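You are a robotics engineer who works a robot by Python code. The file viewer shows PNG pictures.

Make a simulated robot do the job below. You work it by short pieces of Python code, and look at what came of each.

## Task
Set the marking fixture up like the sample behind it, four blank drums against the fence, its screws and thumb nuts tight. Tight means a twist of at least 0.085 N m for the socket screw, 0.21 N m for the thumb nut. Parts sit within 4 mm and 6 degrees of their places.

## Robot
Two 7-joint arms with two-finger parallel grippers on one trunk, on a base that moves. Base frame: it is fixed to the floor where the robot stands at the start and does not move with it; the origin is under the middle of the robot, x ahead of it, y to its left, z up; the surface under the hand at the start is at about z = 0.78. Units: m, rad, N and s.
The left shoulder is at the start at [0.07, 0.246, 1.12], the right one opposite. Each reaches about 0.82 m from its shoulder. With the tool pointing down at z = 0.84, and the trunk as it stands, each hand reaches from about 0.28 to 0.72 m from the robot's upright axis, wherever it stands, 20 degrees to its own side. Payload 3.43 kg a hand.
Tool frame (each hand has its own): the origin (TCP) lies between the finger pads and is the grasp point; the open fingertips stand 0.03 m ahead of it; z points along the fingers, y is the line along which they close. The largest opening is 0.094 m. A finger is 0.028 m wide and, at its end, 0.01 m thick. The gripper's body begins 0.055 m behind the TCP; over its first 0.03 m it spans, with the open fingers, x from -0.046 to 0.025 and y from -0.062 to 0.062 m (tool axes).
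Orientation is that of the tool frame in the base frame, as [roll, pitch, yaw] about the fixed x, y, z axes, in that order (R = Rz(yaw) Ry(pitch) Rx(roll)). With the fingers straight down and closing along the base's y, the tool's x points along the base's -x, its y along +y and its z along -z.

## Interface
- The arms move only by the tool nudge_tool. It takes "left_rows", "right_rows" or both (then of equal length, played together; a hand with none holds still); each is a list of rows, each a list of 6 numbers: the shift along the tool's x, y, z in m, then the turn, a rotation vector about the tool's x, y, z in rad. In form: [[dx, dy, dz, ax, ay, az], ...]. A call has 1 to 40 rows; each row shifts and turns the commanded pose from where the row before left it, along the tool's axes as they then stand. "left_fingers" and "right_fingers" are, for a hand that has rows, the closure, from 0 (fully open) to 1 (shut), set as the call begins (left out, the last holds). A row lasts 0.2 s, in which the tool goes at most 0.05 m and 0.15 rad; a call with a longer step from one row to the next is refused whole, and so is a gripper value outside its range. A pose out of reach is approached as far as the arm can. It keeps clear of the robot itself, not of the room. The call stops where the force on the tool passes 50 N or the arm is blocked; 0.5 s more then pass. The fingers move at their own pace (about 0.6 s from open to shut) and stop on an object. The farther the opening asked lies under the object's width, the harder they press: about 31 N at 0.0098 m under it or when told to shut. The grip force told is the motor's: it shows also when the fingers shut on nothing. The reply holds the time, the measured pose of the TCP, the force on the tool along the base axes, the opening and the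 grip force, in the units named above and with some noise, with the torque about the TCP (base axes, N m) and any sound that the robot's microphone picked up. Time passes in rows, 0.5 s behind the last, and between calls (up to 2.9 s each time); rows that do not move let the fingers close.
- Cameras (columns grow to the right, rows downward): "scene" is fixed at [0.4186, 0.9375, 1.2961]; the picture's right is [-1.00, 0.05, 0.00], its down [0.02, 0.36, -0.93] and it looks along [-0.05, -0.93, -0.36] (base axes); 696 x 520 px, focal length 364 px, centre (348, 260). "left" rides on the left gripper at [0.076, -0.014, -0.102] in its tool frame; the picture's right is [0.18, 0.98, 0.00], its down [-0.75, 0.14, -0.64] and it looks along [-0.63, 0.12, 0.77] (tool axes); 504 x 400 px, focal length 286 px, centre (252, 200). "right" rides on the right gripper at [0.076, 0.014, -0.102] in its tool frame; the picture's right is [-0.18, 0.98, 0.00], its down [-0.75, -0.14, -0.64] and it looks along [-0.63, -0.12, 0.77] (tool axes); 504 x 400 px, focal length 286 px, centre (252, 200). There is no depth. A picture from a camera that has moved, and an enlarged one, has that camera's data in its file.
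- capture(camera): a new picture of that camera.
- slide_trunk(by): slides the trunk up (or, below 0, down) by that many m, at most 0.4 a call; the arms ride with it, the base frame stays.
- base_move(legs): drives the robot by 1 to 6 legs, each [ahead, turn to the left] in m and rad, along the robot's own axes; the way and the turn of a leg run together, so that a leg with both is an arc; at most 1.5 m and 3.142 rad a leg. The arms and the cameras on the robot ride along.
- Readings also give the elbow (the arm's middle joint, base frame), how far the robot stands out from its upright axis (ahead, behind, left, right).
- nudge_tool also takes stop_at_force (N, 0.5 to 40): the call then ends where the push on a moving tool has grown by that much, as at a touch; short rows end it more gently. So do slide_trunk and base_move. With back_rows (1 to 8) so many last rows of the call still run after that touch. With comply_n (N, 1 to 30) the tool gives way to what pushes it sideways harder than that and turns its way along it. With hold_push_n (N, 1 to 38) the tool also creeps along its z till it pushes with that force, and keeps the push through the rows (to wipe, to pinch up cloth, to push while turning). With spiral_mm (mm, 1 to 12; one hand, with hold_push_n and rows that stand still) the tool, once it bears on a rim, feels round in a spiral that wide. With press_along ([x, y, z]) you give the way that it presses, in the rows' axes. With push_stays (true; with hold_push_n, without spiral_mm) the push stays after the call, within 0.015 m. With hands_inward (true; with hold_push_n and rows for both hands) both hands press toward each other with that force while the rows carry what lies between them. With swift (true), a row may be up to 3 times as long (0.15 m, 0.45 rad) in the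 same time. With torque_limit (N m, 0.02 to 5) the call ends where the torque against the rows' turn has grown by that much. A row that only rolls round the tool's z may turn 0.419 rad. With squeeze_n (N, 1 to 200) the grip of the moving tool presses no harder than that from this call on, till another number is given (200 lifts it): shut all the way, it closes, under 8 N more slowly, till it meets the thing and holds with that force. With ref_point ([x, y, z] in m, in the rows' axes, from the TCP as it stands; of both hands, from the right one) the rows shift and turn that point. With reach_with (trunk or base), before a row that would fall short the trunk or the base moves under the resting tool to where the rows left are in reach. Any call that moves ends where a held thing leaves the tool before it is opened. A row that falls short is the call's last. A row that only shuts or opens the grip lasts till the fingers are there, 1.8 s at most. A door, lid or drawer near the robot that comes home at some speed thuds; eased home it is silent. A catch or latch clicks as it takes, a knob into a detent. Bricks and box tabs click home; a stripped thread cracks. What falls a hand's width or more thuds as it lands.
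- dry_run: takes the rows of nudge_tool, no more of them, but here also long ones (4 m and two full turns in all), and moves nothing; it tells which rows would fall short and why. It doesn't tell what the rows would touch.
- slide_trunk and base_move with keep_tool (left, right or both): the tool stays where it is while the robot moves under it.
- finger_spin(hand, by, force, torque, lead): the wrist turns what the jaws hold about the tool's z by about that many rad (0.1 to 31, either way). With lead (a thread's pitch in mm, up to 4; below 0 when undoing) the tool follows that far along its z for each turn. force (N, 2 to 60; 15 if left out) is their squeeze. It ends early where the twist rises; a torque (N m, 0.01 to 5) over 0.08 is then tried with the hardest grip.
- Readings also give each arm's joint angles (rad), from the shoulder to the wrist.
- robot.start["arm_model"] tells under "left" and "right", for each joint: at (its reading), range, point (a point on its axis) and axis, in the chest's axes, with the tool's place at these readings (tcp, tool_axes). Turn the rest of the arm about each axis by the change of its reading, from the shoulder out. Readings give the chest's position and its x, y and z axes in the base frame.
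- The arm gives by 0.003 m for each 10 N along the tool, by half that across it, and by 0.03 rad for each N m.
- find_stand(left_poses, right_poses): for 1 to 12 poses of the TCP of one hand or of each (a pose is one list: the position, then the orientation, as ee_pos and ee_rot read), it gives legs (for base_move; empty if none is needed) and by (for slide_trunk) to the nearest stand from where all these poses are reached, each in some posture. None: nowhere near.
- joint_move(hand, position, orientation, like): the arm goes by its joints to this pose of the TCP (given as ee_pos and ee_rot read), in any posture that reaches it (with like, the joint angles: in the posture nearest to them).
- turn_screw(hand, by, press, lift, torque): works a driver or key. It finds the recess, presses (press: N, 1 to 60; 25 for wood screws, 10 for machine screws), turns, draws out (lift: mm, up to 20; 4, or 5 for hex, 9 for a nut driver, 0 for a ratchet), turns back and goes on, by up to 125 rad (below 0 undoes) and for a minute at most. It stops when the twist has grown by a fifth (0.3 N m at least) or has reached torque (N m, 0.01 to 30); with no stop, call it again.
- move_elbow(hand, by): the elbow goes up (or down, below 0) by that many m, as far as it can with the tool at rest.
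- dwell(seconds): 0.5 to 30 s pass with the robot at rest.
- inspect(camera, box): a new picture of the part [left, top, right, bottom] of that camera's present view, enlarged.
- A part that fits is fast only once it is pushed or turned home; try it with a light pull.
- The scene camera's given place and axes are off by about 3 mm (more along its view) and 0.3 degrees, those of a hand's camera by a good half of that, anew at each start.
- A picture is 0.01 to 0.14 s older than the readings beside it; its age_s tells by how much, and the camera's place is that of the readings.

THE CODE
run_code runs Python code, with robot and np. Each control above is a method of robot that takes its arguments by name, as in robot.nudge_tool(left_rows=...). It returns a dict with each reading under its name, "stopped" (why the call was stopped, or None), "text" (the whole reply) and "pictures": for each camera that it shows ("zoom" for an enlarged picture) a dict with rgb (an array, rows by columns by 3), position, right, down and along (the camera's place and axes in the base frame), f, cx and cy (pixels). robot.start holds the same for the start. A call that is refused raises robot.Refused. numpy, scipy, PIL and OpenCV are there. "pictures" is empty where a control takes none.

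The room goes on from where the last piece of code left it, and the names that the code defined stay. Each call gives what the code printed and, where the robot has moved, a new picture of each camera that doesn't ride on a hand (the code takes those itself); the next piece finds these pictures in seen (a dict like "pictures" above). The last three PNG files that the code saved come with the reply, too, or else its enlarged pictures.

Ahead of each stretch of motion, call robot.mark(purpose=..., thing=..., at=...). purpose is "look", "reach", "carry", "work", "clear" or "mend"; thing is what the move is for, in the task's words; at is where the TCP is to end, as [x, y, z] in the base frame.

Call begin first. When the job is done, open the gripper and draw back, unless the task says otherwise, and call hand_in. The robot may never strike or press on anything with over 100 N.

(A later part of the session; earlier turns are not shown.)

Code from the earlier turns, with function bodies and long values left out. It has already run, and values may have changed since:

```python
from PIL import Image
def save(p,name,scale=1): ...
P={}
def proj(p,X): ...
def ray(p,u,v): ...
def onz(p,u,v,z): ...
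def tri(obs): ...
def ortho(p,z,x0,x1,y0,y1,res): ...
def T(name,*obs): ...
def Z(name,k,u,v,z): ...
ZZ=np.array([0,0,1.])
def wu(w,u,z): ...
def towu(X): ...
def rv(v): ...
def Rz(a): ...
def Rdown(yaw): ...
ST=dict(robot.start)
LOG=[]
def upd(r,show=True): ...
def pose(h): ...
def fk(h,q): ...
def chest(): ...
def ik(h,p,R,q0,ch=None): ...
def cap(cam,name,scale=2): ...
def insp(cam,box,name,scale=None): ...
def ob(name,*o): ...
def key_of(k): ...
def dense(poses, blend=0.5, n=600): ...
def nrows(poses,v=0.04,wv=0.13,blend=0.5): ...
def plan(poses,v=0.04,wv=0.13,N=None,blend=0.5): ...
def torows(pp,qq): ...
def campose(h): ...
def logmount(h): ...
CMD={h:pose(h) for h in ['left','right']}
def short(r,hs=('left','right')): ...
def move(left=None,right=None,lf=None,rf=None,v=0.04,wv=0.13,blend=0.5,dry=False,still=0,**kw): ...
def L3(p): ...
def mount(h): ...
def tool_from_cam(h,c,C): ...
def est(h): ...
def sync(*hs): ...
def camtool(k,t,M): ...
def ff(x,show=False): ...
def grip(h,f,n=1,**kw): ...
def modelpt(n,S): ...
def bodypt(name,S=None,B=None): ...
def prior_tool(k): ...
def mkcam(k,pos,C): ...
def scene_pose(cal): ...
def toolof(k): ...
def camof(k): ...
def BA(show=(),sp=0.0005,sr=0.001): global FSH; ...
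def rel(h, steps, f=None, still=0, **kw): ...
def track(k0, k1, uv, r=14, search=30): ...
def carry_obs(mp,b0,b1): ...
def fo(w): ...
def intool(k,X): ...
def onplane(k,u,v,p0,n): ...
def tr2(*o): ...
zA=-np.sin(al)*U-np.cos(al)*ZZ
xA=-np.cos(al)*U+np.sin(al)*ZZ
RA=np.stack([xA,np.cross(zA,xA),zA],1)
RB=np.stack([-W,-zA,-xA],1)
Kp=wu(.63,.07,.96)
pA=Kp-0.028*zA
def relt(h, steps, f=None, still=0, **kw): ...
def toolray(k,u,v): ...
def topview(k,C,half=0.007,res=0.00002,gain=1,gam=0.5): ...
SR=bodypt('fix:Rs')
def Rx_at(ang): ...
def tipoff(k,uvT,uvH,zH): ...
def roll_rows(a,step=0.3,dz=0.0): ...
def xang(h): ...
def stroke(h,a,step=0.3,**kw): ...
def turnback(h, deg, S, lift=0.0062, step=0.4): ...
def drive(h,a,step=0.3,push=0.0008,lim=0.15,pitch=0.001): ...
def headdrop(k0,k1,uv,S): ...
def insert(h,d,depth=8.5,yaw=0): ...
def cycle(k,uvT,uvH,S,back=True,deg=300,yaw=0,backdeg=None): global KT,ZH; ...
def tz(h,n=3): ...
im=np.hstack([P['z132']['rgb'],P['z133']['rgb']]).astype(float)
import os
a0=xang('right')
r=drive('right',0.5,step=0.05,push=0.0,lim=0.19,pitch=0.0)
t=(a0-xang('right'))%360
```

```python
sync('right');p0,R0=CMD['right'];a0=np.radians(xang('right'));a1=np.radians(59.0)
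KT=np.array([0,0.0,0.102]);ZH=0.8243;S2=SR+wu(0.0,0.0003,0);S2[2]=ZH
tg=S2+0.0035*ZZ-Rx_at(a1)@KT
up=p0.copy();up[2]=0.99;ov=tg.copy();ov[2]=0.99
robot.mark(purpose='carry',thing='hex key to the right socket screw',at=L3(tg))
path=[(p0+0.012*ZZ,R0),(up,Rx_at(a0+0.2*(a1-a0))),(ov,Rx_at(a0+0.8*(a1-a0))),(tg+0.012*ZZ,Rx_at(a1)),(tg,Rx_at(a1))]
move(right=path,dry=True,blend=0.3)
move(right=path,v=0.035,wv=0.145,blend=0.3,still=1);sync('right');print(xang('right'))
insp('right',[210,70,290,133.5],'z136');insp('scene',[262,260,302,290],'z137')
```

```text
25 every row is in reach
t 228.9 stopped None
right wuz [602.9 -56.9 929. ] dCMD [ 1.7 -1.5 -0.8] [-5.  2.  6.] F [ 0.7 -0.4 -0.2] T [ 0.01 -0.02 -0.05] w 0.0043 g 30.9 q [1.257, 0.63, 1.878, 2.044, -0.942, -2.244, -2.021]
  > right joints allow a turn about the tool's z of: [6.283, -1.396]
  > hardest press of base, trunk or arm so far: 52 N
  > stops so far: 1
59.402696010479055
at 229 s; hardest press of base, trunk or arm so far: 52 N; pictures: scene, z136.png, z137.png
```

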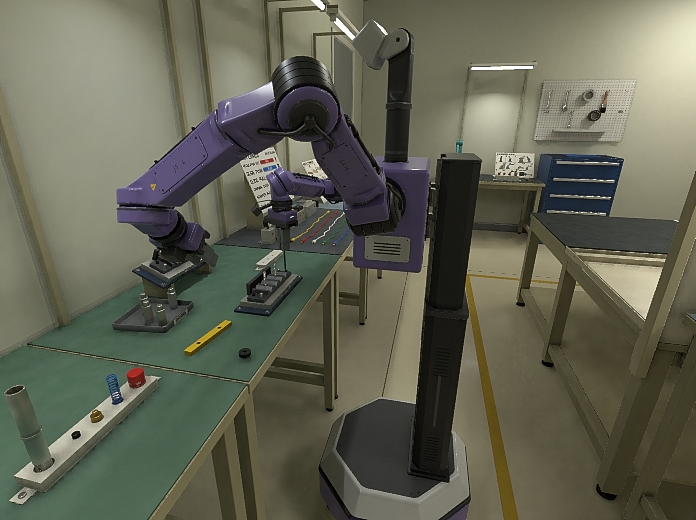

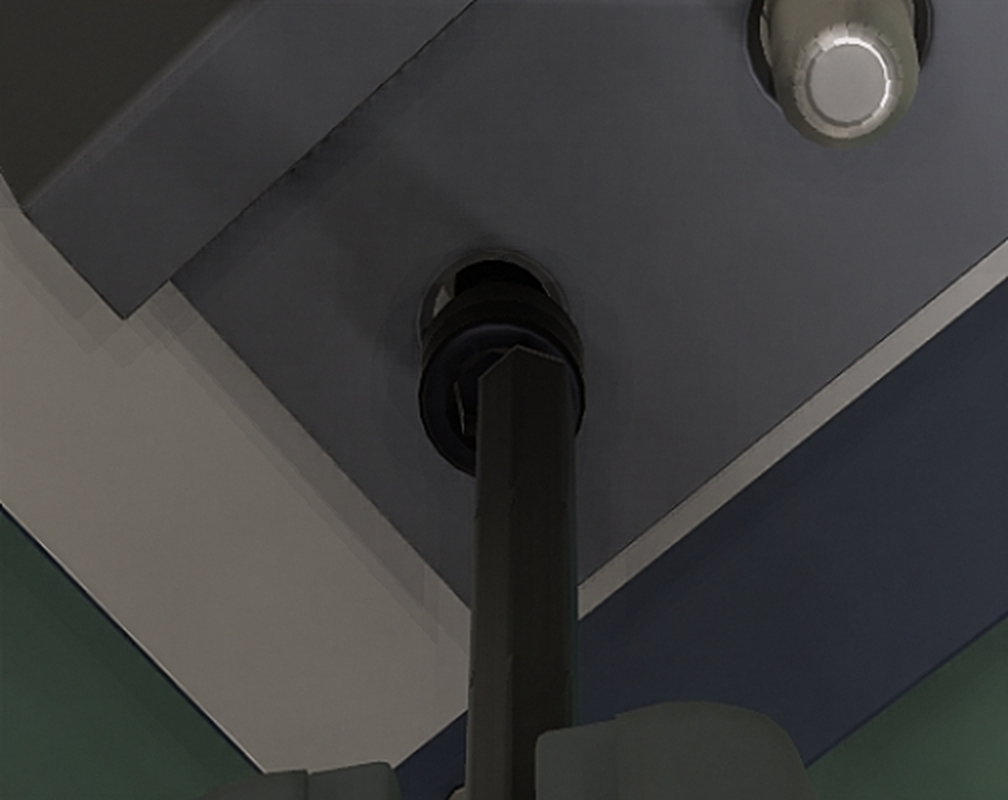

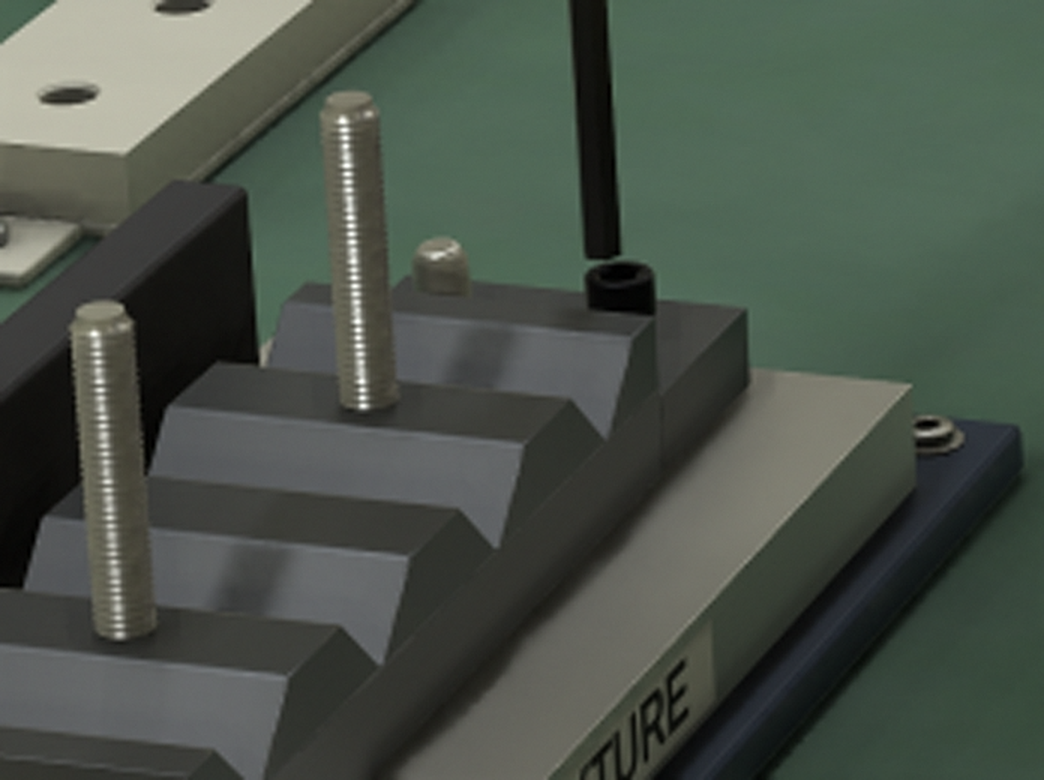

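```python
robot.mark(purpose='work',thing='right socket screw, tighten',at=L3(tg-0.010*ZZ))
def insert(h,d,depth=8.5,yaw=0):
    n=int(np.ceil((depth-0.5)/1.4));pre=[(d[0],d[1],-0.3,0,0,yaw)]+([(0,0,-0.2)] if np.hypot(d[0],d[1])>1.2 else [])
    return rel(h,pre+[(0,0,-(depth-0.5)/n)]*n,stop_at_force=4)
def cycle(k,uvT,uvH,S,back=True,deg=300,yaw=0,backdeg=None):
    global KT,ZH
    KT,d=tipoff(k,uvT,uvH,ZH);print(KT*1e3,d)
    insert('right',d*0.9,depth=-d[2]+3.0+1.3,yaw=yaw)
    dep=ZH-(est('right')[0][2]-0.102);print('tip depth',dep*1e3)
    if dep<0.0018: print('NOT IN');return
    a0=xang('right');r=drive('right',np.radians(deg),push=0.0004);t=deg+((a0-xang('right')-deg+180)%360-180);ZH-=t/360*0.001;print('turned',t,'ZH',ZH)
    if back and not r['stopped']: turnback('right',backdeg or deg+1,S,lift=0.007)
cycle('z136',(516,346),(502,402),S2,deg=310,back=False)
```

```text
[  0.0295  -0.1167 102.    ] [-1.8439 -0.0464 -2.2602]
t 230.7 stopped None
right wuz [600.5 -55.3 922.3] dCMD [-0.7  1.   0.3] [-0.  0. -1.] F [ 0.3 -0.6  0.9] T [-0.02 -0.01  0.02] w 0.0043 g 31.1 q [1.243, 0.632, 1.873, 2.049, -0.963, -2.234, -2.026]
  > right joints allow a turn about the tool's z of: [6.283, -1.396]
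  > hardest press of base, trunk or arm so far: 52 N
  > stops so far: 1
tip depth 3.8422020274212487
t 235.3 stopped None
right wuz [599.7 -55.2 921. ] dCMD [-0.8  0.1 -1.1] [-1.  1. -0.] F [-0.4 -0.8  1. ] T [-0.07 -0.07 -0.03] w 0.0043 g 31.3 q [2.14, 0.515, 0.983, 2.051, -0.86, -1.326, 2.911]
  > right joints allow a turn about the tool's z of: [1.222, -6.283]
  > hardest press of base, trunk or arm so far: 52 N
  > stops so far: 1
x angle 109.6 tilt [ 2. -4.] elbow [ 0.4944 -0.3401  1.2462]
turned 309.7236863503497 ZH 0.8234396564268046
at 235 s; hardest press of base, trunk or arm so far: 52 N; pictures: scene
```

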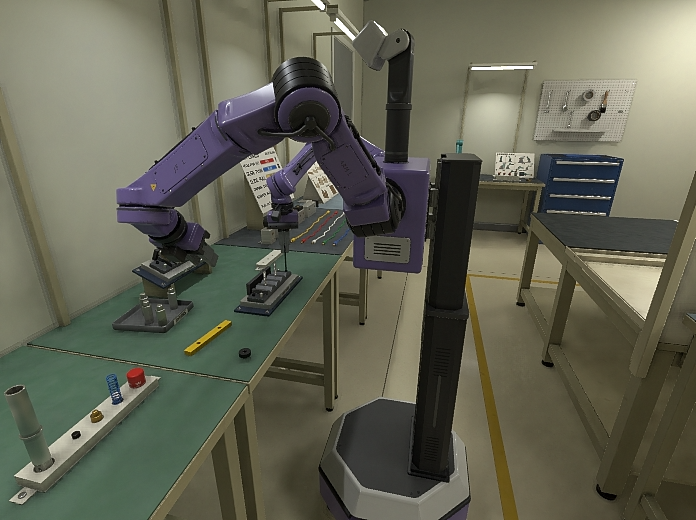

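```python
turnback('right',361.5,S2,lift=0.007)
insp('right',[210,70,290,133.5],'z138');insp('scene',[262,260,302,290],'z139')
```

```text
t 239.7 stopped None
right wuz [602.3 -56.1 927.7] dCMD [ 0.9 -0.6 -1.4] [ 3.  5. -9.] F [ 0.5 -0.4 -1. ] T [-0.01  0.03  0.01] w 0.0043 g 30.9 q [1.208, 0.623, 1.927, 2.047, -0.932, -2.295, -2.889]
  > right joints allow a turn about the tool's z of: [6.283, -0.349]
  > hardest press of base, trunk or arm so far: 52 N
  > stops so far: 1
x angle 110.6 tilt [-5.  4.] elbow [ 0.5003 -0.3666  1.0421]
at 240 s; hardest press of base, trunk or arm so far: 52 N; pictures: scene, z138.png, z139.png
```

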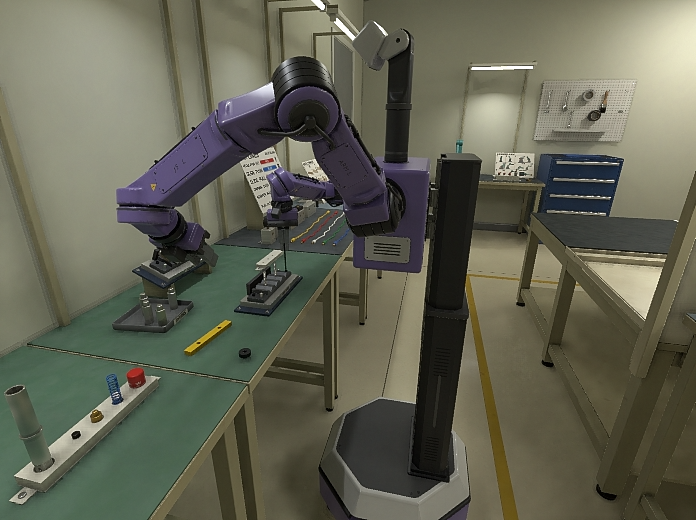

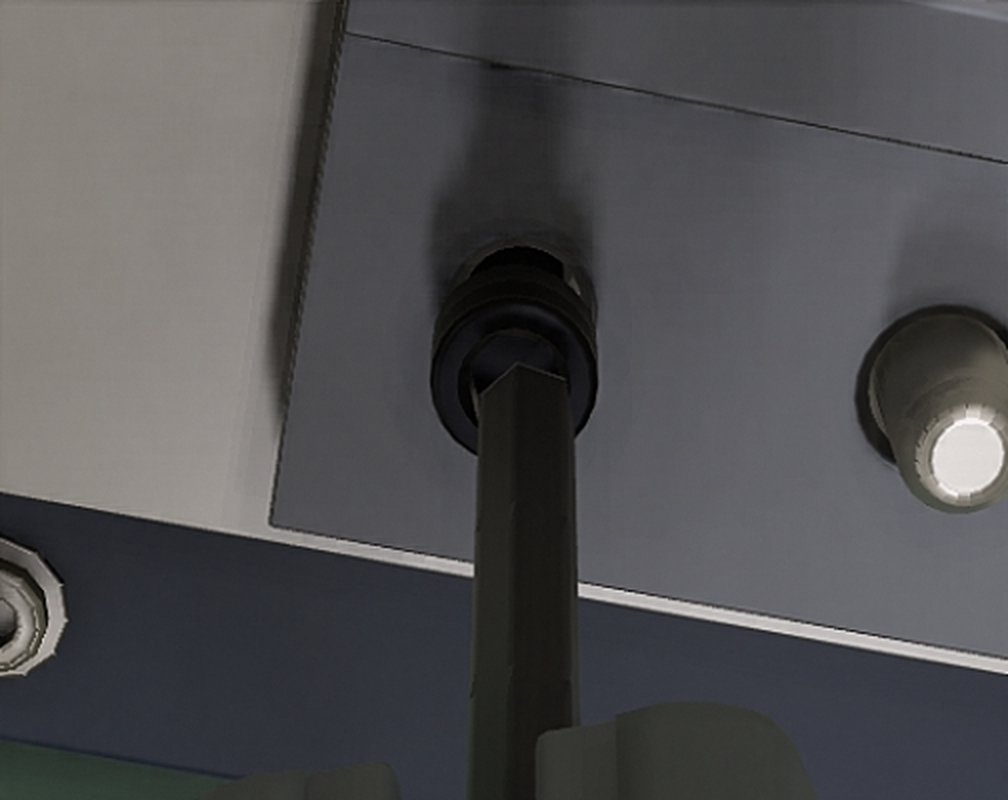

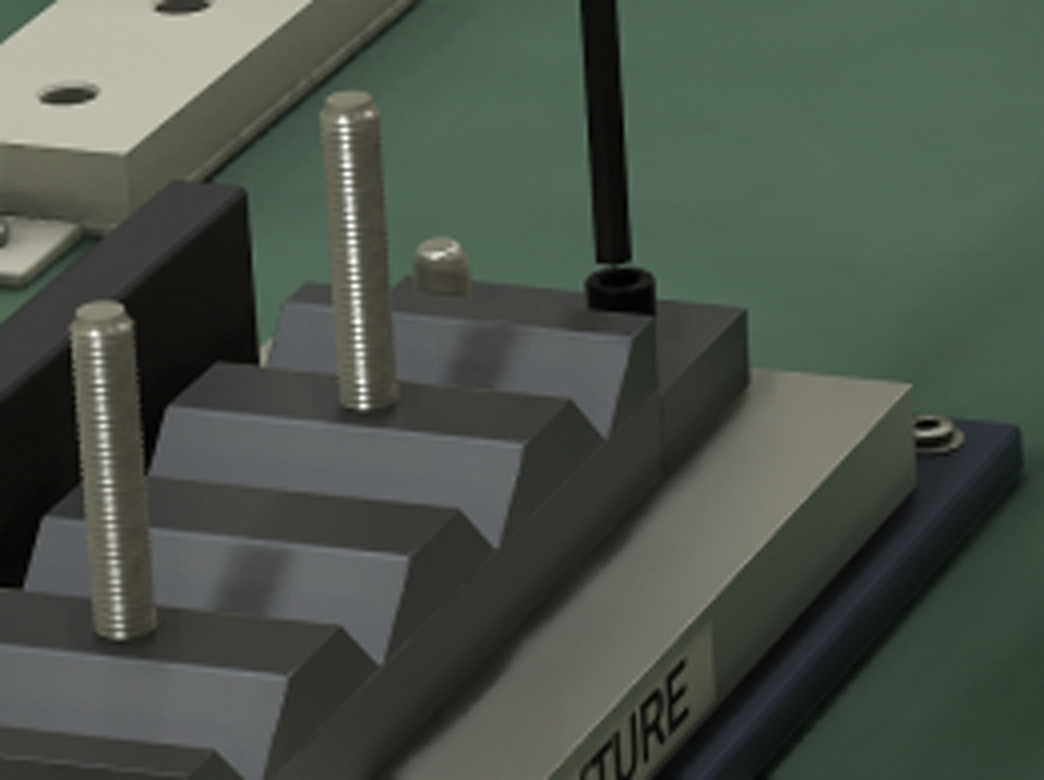

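```python
cycle('z138',(518,362),(514,381),S2,deg=360,backdeg=361)
insp('right',[210,70,290,133.5],'z140');insp('scene',[262,260,302,290],'z141')
```

```text
[ -0.8891  -0.1752 102.    ] [-0.9069  0.612  -2.656 ]
t 241.3 stopped None
right wuz [601.1 -55.1 922.8] dCMD [-0.7  0.2  1.5] [-3. -1. -1.] F [ 0.2 -1.1  0.2] T [-0.09 -0.   -0.01] w 0.0043 g 31.1 q [1.197, 0.621, 1.922, 2.049, -0.953, -2.286, -2.892]
  > right joints allow a turn about the tool's z of: [6.283, -0.349]
  > hardest press of base, trunk or arm so far: 52 N
  > stops so far: 1
tip depth 3.1210866286497385
t 246.3 stopped None
right wuz [601.1 -54.8 920.5] dCMD [-0.4 -0.1 -0.6] [ 1. -0. -0.] F [-0.4 -0.7 -1.9] T [ 0.02 -0.03  0.01] w 0.0043 g 30.7 q [2.204, 0.48, 0.918, 2.049, -0.817, -1.251, 2.827]
  > right joints allow a turn about the tool's z of: [1.222, -6.283]
  > hardest press of base, trunk or arm so far: 52 N
  > stops so far: 1
x angle 110.7 tilt [-5.  5.] elbow [ 0.4875 -0.3326  1.2639]
turned 359.82583679991603 ZH 0.8224401402134716
t 250.7 stopped None
right wuz [601.1 -55.4 929.2] dCMD [-0.  -0.9  1.1] [ 1. -1. -4.] F [ 0.5 -0.5 -1.2] T [-0.02 -0.01  0.01] w 0.0043 g 31.3 q [1.239, 0.628, 1.899, 2.053, -0.934, -2.267, -2.913]
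  > right joints allow a turn about the tool's z of: [6.283, -0.349]
  > hardest press of base, trunk or arm so far: 52 N
  > stops so far: 1
x angle 111.5 tilt [1. 0.] elbow [ 0.5019 -0.3697  1.0468]
at 251 s; hardest press of base, trunk or arm so far: 52 N; pictures: scene, z140.png, z141.png
```

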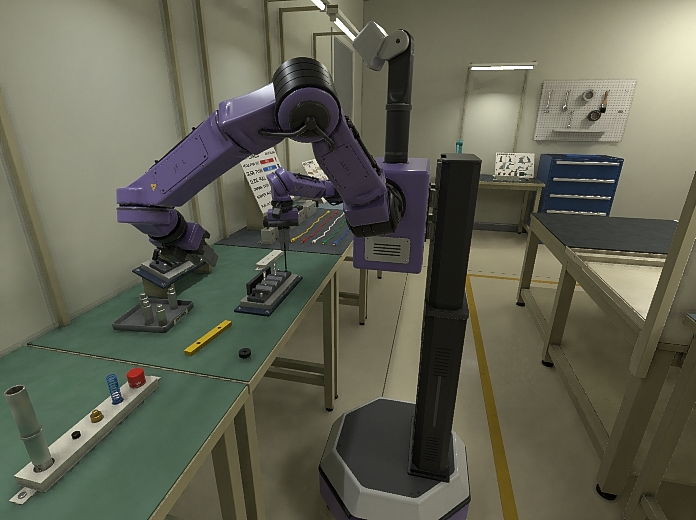

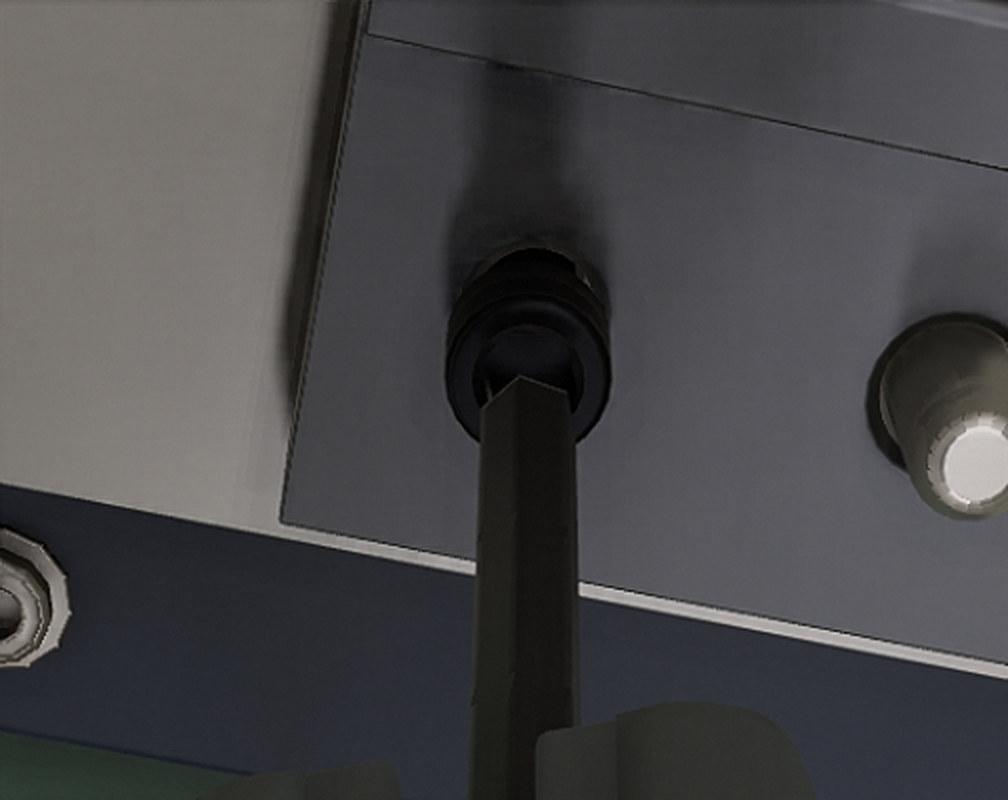

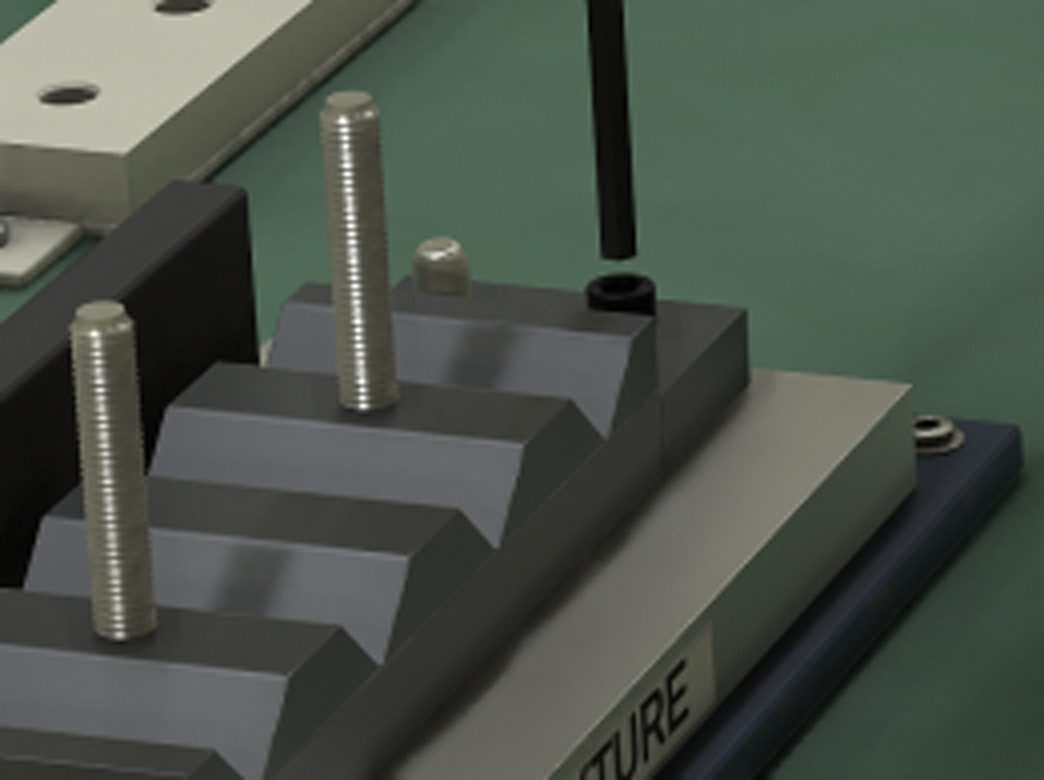

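```python
def drive(h,a,step=0.3,push=0.0008,lim=0.15,pitch=0.001,shift=(0,0)):
    rows=roll_rows(a,step,dz=a/(2*np.pi)*pitch);rows[0][2]+=push;rows[0][0]+=float(shift[0]);rows[0][1]+=float(shift[1])
    r=upd(robot.nudge_tool(**{h+'_rows':rows},torque_limit=lim),False);sync(h);short(r,[h]);logmount(h)
    print('x angle',round(xang(h),1),'tilt',(towu(CMD[h][1][:,2])[:2]*1e3).round(0),'elbow',towu(np.array(ST[h+'_elbow'])));return r
def cycle(k,uvT,uvH,S,back=True,deg=300,yaw=0,backdeg=None,step=0.3,lim=0.15):
    global KT,ZH
    KT,d=tipoff(k,uvT,uvH,ZH);print(KT*1e3,d)
    insert('right',d*0.9,depth=-d[2]+3.0+1.5,yaw=yaw)
    dep=ZH-(est('right')[0][2]-0.102);print('tip depth',dep*1e3)
    if dep<0.0018: print('NOT IN');return
    a0=xang('right');r=drive('right',np.radians(deg),step=step,lim=lim,push=0.0006,shift=KT[:2]);t=deg+((a0-xang('right')-deg+180)%360-180);ZH-=t/360*0.001;print('turned',t,'ZH',ZH)
    KT[:2]*=0.4
    if back and not r['stopped']: turnback('right',backdeg or deg+1,S,lift=0.007)
cycle('z140',(520,376),(528,375),S2,deg=360,backdeg=361)
insp('right',[210,70,290,133.5],'z142');insp('scene',[262,260,302,290],'z143')
```

```text
[ -1.6999  -0.2127 102.    ] [-0.3093  1.2001 -4.4259]
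t 252.6 stopped None
right wuz [600.5 -55.7 919.9] dCMD [-0.3 -1.2 -0.2] [-1.  1. -0.] F [-0.2 -0.9  0.4] T [-0.03 -0.03  0.02] w 0.0043 g 31.8 q [1.222, 0.625, 1.894, 2.049, -0.962, -2.255, -2.923]
  > right joints allow a turn about the tool's z of: [6.283, -0.349]
  > hardest press of base, trunk or arm so far: 52 N
  > stops so far: 1
tip depth 4.32649044660427
t 257.6 stopped None
right wuz [600.2 -56.  918.9] dCMD [ 0.2 -0.3 -0.5] [ 1. -1.  1.] F [ 0.4 -0.2  1.4] T [-0.04 -0.03  0.01] w 0.0043 g 31.4 q [2.192, 0.487, 0.929, 2.056, -0.841, -1.26, 2.831]
  > right joints allow a turn about the tool's z of: [1.222, -6.283]
  > hardest press of base, trunk or arm so far: 52 N
  > stops so far: 1
x angle 111.8 tilt [ 5. -0.] elbow [ 0.4882 -0.334   1.2589]
turned 359.68189538022915 ZH 0.8214410238374154
t 262.1 stopped None
right wuz [601.6 -54.4 925.6] dCMD [ 0.5  0.4 -0.8] [-2.  2. -2.] F [0.1 0.8 0. ] T [-0.02 -0.01 -0.02] w 0.0043 g 30.5 q [1.227, 0.62, 1.906, 2.046, -0.937, -2.278, -2.929]
  > right joints allow a turn about the tool's z of: [6.283, -0.349]
  > hardest press of base, trunk or arm so far: 52 N
  > stops so far: 1
x angle 112.7 tilt [-1. -2.] elbow [ 0.5018 -0.3683  1.043 ]
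at 262 s; hardest press of base, trunk or arm so far: 52 N; pictures: scene, z142.png, z143.png
```

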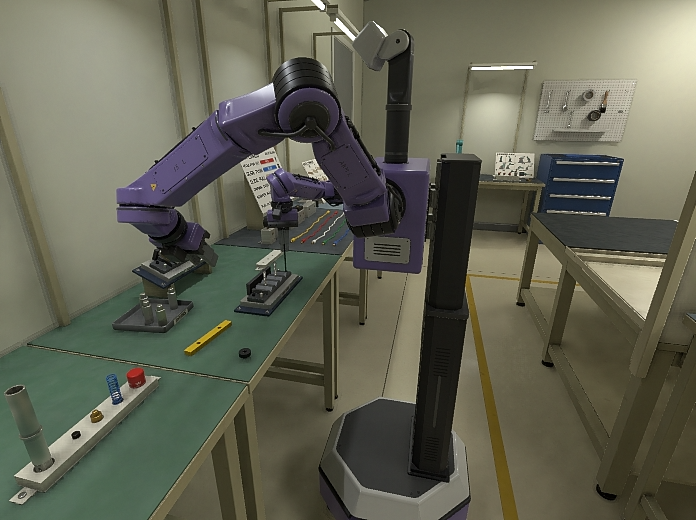

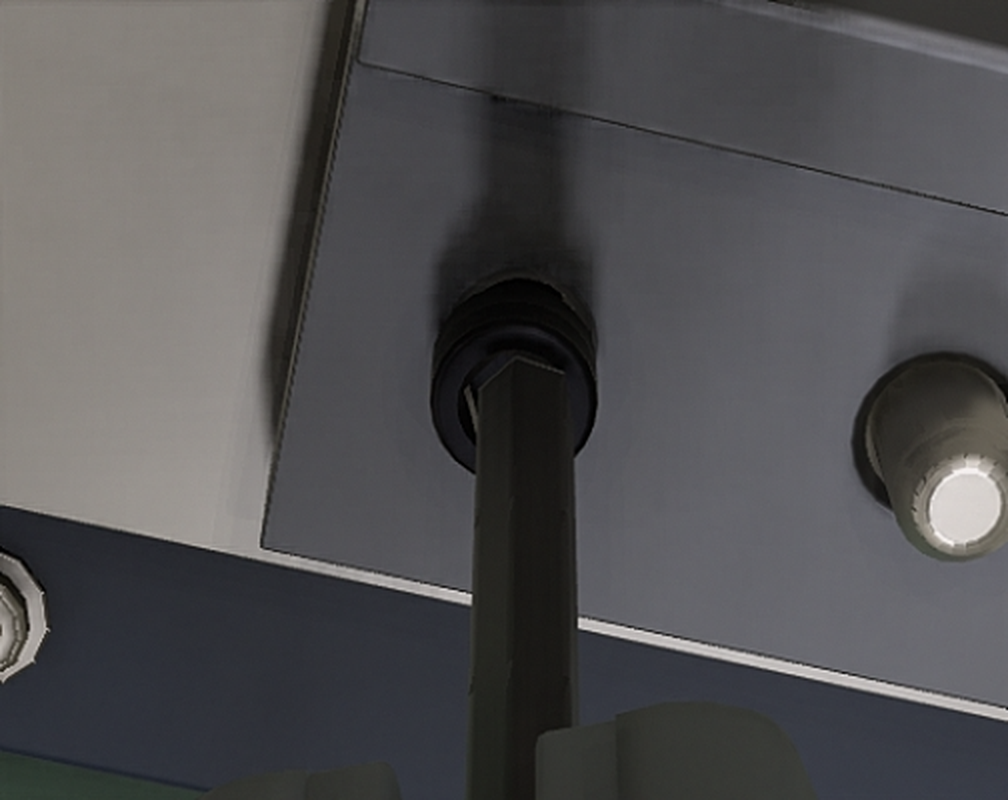

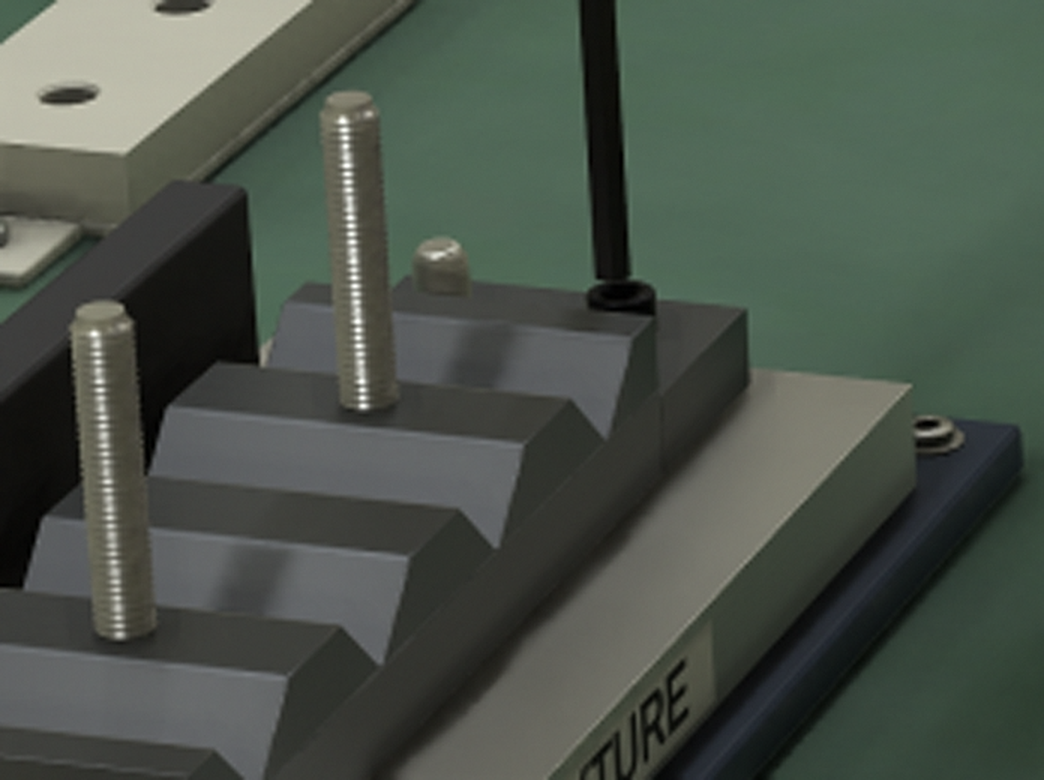

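```python
cycle('z142',(516,356),(514,402),S2,deg=360,backdeg=361,step=0.25)
insp('right',[210,70,290,133.5],'z144');insp('scene',[262,260,302,290],'z145')
```

```text
[ -0.5309  -0.2231 102.    ] [-0.4329 -1.206  -3.3247]
t 263.9 stopped None
right wuz [600.8 -55.2 919.8] dCMD [-0.5 -0.1  0.7] [-0.  1. -0.] F [-0.2 -0.3  1.3] T [0.01 0.04 0.01] w 0.0043 g 31.2 q [1.208, 0.625, 1.904, 2.047, -0.962, -2.269, -2.943]
  > right joints allow a turn about the tool's z of: [6.283, -0.349]
  > hardest press of base, trunk or arm so far: 52 N
  > stops so far: 1
tip depth 3.716743158234004
t 269.8 stopped None
right wuz [601.2 -57.3 917.7] dCMD [-0.1 -0.5  0.4] [-0. -0. -0.] F [-0.3  1.2 -0.6] T [0.12 0.02 0.05] w 0.0043 g 30.6 q [2.182, 0.494, 0.934, 2.051, -0.838, -1.267, 2.808]
  > right joints allow a turn about the tool's z of: [1.222, -6.283]
  > hardest press of base, trunk or arm so far: 52 N
  > stops so far: 1
x angle 112.7 tilt [-3.  5.] elbow [ 0.4919 -0.338   1.2589]
turned 359.9639695251365 ZH 0.8204411239220678
t 274.2 stopped None
right wuz [601.2 -55.7 924.5] dCMD [-0.  -0.5  0.2] [-6. -1. -5.] F [-0.1 -0.3  0. ] T [ 0.02 -0.   -0.04] w 0.0043 g 31.3 q [1.223, 0.62, 1.908, 2.046, -0.937, -2.286, -2.937]
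  > right joints allow a turn about the tool's z of: [6.283, -0.349]
  > hardest press of base, trunk or arm so far: 52 N
  > stops so far: 1
x angle 113.5 tilt [-0. -6.] elbow [ 0.5012 -0.3658  1.0418]
at 274 s; hardest press of base, trunk or arm so far: 52 N; pictures: scene, z144.png, z145.png
```

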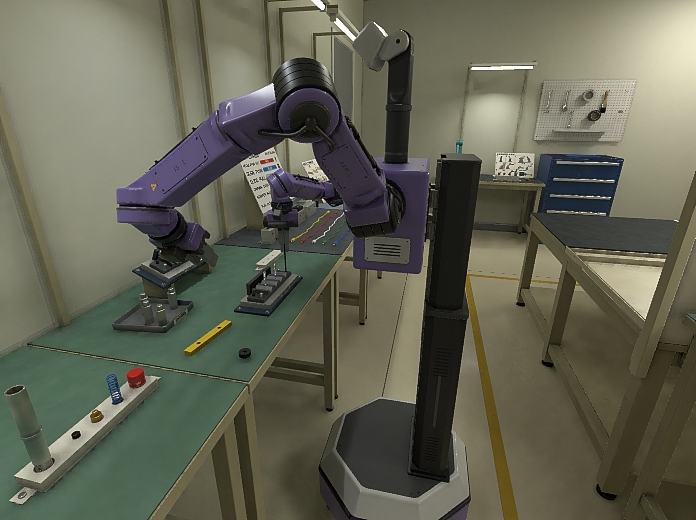

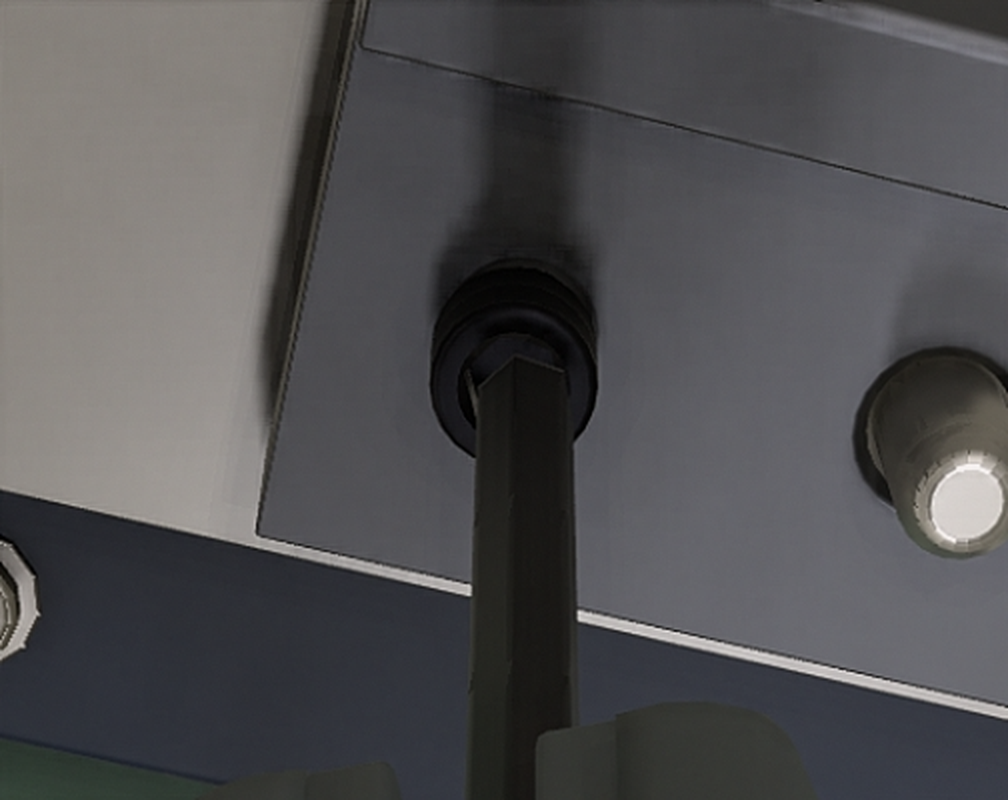

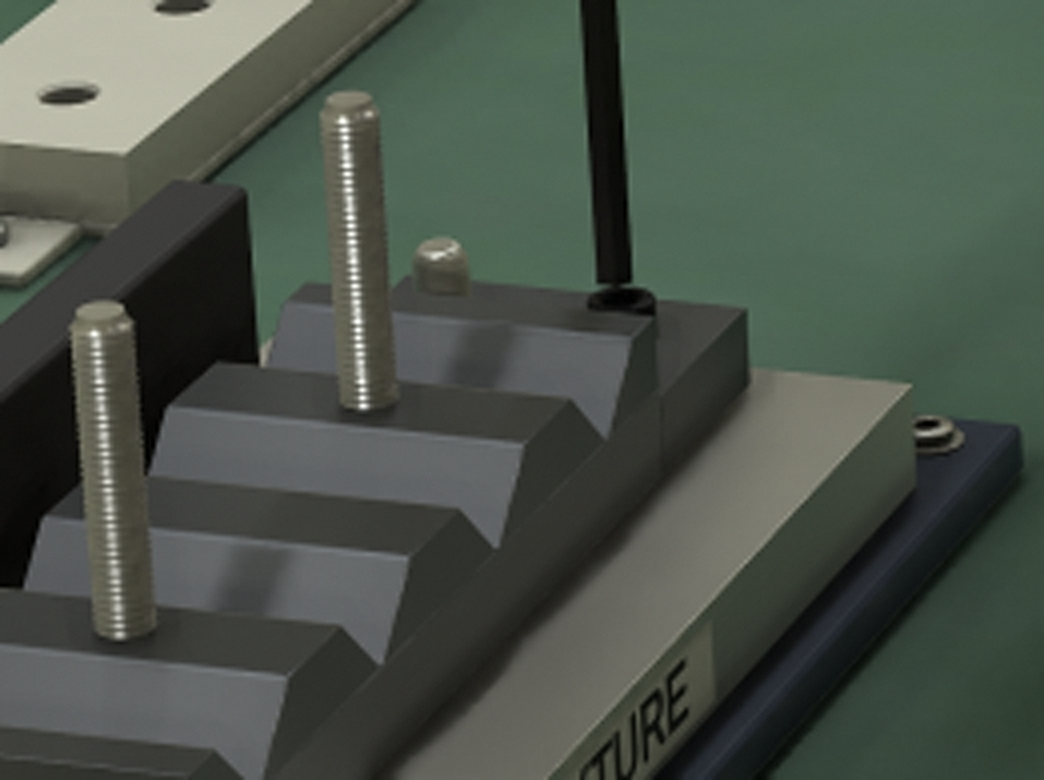

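```python
cycle('z144',(515,357),(514,386),S2,deg=220,back=False,step=0.10,lim=0.23)
insp('right',[210,70,290,133.5],'z146');insp('scene',[262,260,302,290],'z147')
```

```text
[ -0.5766  -0.2896 102.    ] [-0.6587  0.1436 -2.3211]
t 275.8 stopped None
right wuz [600.7 -54.6 920.6] dCMD [-0.1  0.9  2.5] [-1. -2. -2.] F [ 0.7 -1.8  0.5] T [-0.06 -0.03  0.  ] w 0.0043 g 30.6 q [1.21, 0.62, 1.902, 2.049, -0.958, -2.279, -2.941]
  > right joints allow a turn about the tool's z of: [6.283, -0.349]
  > hardest press of base, trunk or arm so far: 52 N
  > stops so far: 1
tip depth 2.41384747138762
t 284.5 stopped stopped in row 29 (right hand): the torque grew by the amount asked; the commanded pose is now the measured one
right wuz [599.7 -55.2 917.8] dCMD [-1.2 -0.3 -0.1] [-0.  0. -1.] F [-0.3  0.3 -0.4] T [ 0.01 -0.07  0.02] w 0.0043 g 31.2 q [1.613, 0.667, 1.496, 2.051, -0.988, -1.834, -0.459]
  > right joints allow a turn about the tool's z of: [4.887, -2.967]
  > hardest press of base, trunk or arm so far: 52 N
  > stops so far: 1
  > stopped in row 29 (right hand): the torque grew by the amount asked; the commanded pose is now the measured one
x angle -41.3 tilt [ 1. -4.] elbow [ 0.5056 -0.3797  1.1299]
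turned 154.73802230345223 ZH 0.820011296082336
at 285 s; hardest press of base, trunk or arm so far: 52 N; pictures: scene, z146.png, z147.png
```

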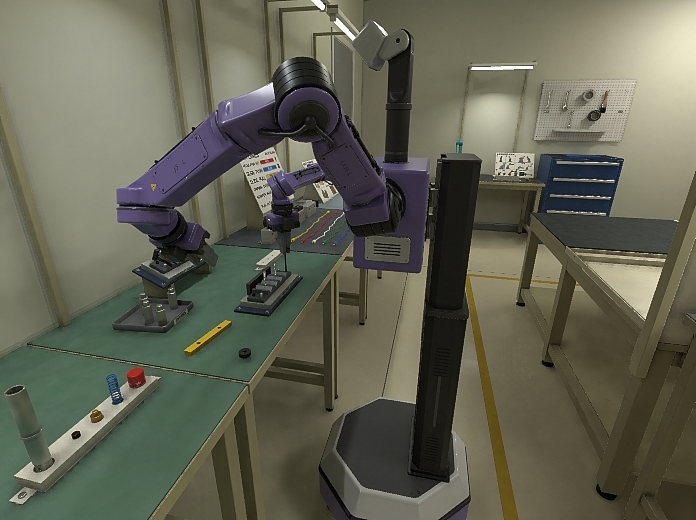

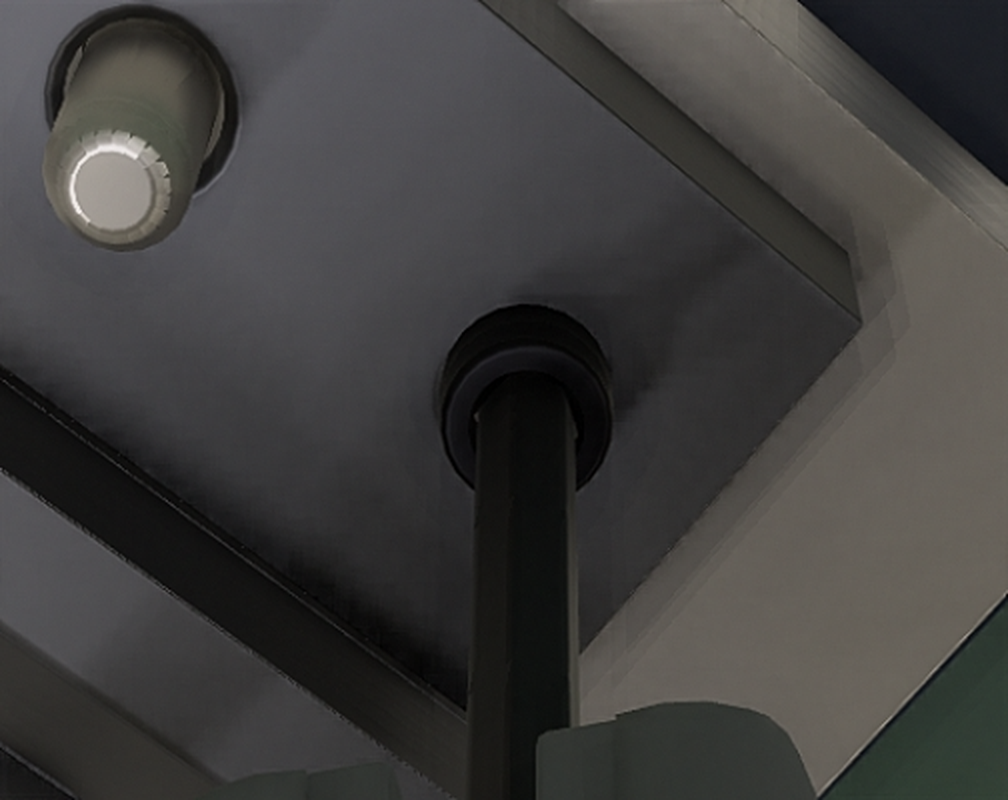

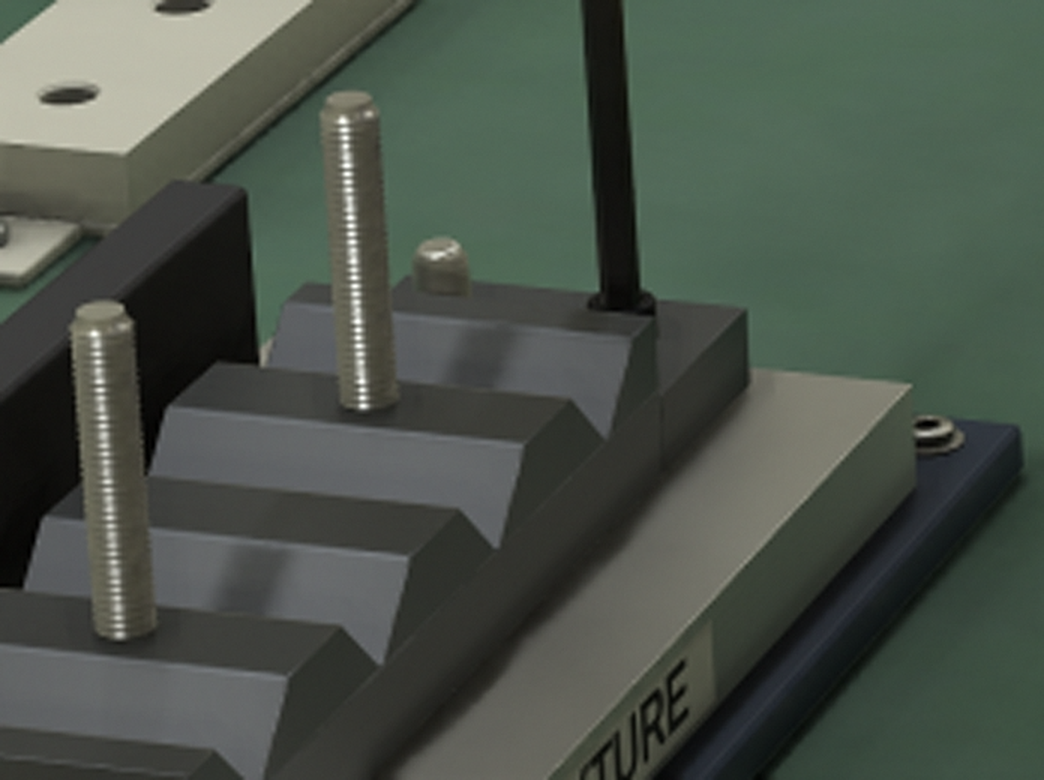

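```python
sync('left','right');p0,R0=CMD['right'];a0=np.radians(xang('right'))
pB2=Kp+0.082*xA
robot.mark(purpose='carry',thing='hex key back to its place',at=L3(pB2))
up=p0.copy();up[2]=0.995
pathR=[(p0+0.012*ZZ,R0),(up,Rx_at(a0-0.9)),(pB2,RB)]
pathL=[(pA-0.09*zA,RA),(pA-0.035*zA,RA)]
move(left=pathL,right=pathR,dry=True,blend=0.4)
move(left=pathL,right=pathR,lf=fo(0.022),v=0.035,wv=0.145,blend=0.4,still=1)
insp('right',[200,60,320,155],'z148');insp('left',[180,0,380,159],'z149')
```

```text
22 every row is in reach
t 289.7 stopped None
left wuz [ 628.4  113.9 1005.6] dCMD [-1.6 -0.6  1.1] [-3. -1. -6.] F [ 1.  -0.2 -0.4] T [-0.01  0.05 -0.02] w 0.0226 g 0.1 q [2.691, 0.44, 0.286, 2.093, 0.649, -0.778, 1.492]
right wuz [ 628.5   11.6 1018.2] dCMD [-1.5 -0.4  0.2] [-2. -4. 12.] F [ 0.1 -0.2 -0.6] T [ 0.01  0.   -0.01] w 0.0046 g 31.0 q [1.855, 0.838, 1.356, 2.032, -0.747, -0.922, 1.21]
  > left joints allow a turn about the tool's z of: [5.76, -1.745]
  > right joints allow a turn about the tool's z of: [3.142, -4.712]
  > hardest press of base, trunk or arm so far: 52 N
  > stops so far: 1
at 290 s; hardest press of base, trunk or arm so far: 52 N; pictures: scene, z148.png, z149.png
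```

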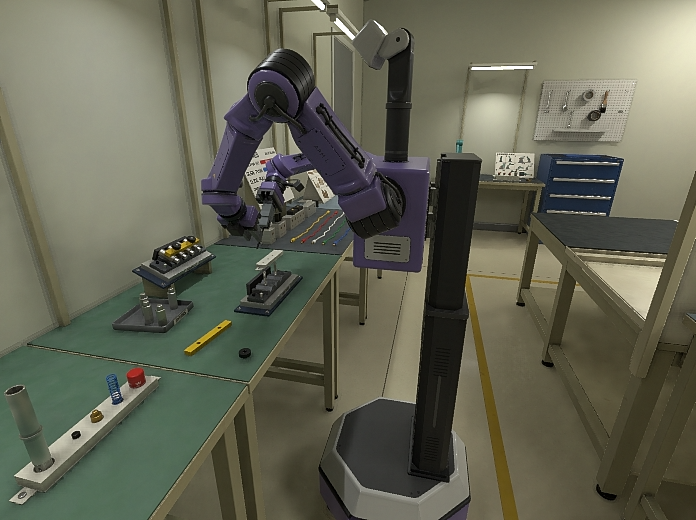

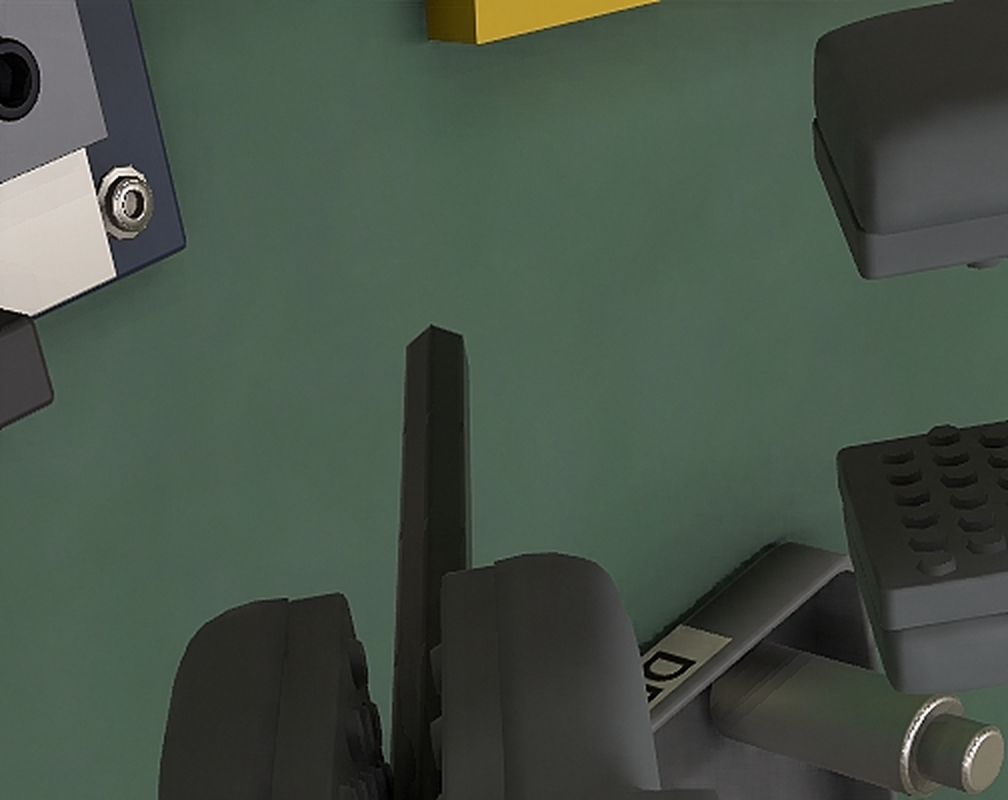

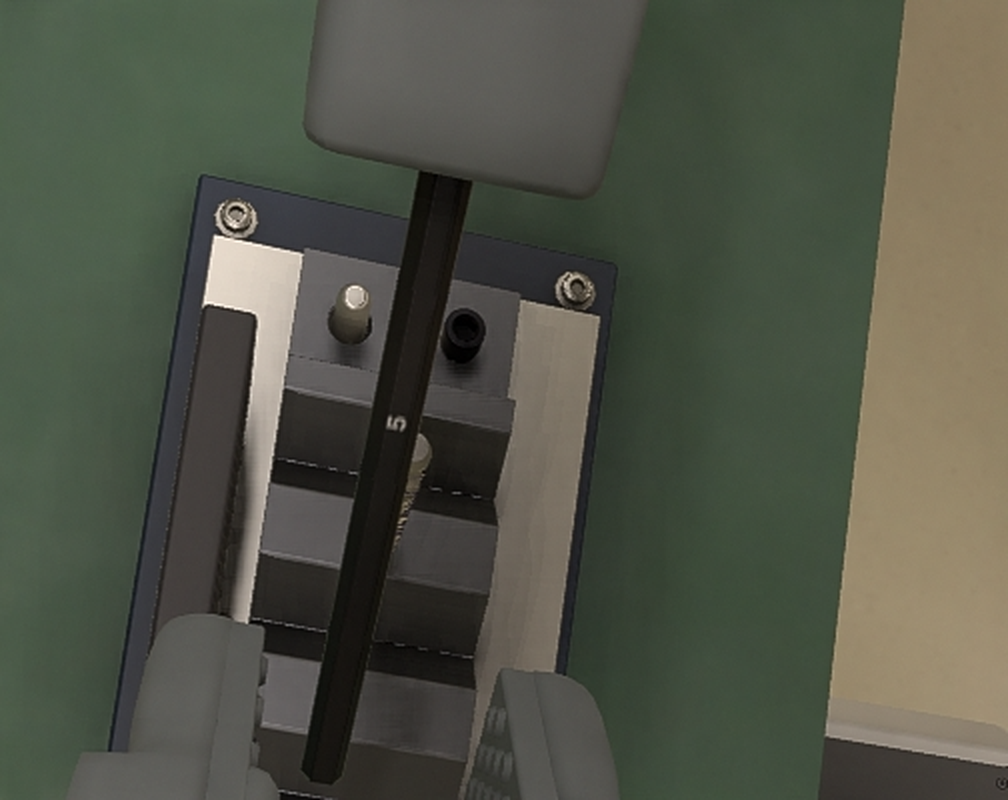

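```python
pBk,RBk=toolof('z148');pAk,RAk=toolof('z149')
X1=onplane('z149',322,772,pBk,RBk[:,1]);X2=onplane('z149',444,176,pBk,RBk[:,1])
a1,a2=intool('z149',X1),intool('z149',X2);print(a1,a2,intool('z148',X1),intool('z148',X2))
yaw=np.arctan2(a2[1]-a1[1],a2[0]-a1[0]);y0=a1[1]-a1[0]*np.tan(yaw);z0=np.interp(0,[a1[0],a2[0]],[a1[2],a2[2]]);print(yaw,y0,z0)
dz=z0-27.2
robot.mark(purpose='reach',thing='hex key, left hand takes it',at=L3(pA))
relt('left',[(a1[0]+19.5,y0,0.25*dz,0,0,yaw*1e3),(0,0,0.45*dz),(0,0,0.3*dz),(0,0,0)])
relt('left',[(0,0,0)],f=1.0,still=1);print(ST['right_ft_force'])
insp('right',[200,60,320,155],'z150');insp('left',[180,0,380,159],'z151')
```

```text
[-20.62  -1.15  62.45] [49.77 -0.34 62.55] [ -1.72   0.   101.5 ] [-0.24  0.   31.12]
0.01150680849397876 -0.9127191362409433 62.479293933797415
t 291.0 stopped None
left wuz [628.5  90.6 979.5] dCMD [ 0.1 -0.5 -0.5] [ 0. -0. -1.] F [ 1.1  0.3 -0.5] T [ 0.   -0.05  0.01] w 0.0226 g 0.2 q [2.587, 0.408, 0.356, 2.082, 0.656, -0.674, 1.422]
  > left joints allow a turn about the tool's z of: [5.76, -1.92]
  > hardest press of base, trunk or arm so far: 52 N
  > stops so far: 1
t 291.8 stopped None
left wuz [629.1  90.5 979.3] dCMD [-0.2 -0.4  0. ] [ 0. -1.  0.] F [-0.1 -0.1  0.2] T [-0.01  0.02  0.01] w 0.0045 g 31.1 q [2.585, 0.41, 0.356, 2.082, 0.656, -0.674, 1.422]
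  > left joints allow a turn about the tool's z of: [5.76, -1.92]
  > hardest press of base, trunk or arm so far: 52 N
  > stops so far: 1
[0.3, -0.1, -0.3]
at 292 s; hardest press of base, trunk or arm so far: 52 N; pictures: scene, z150.png, z151.png
```

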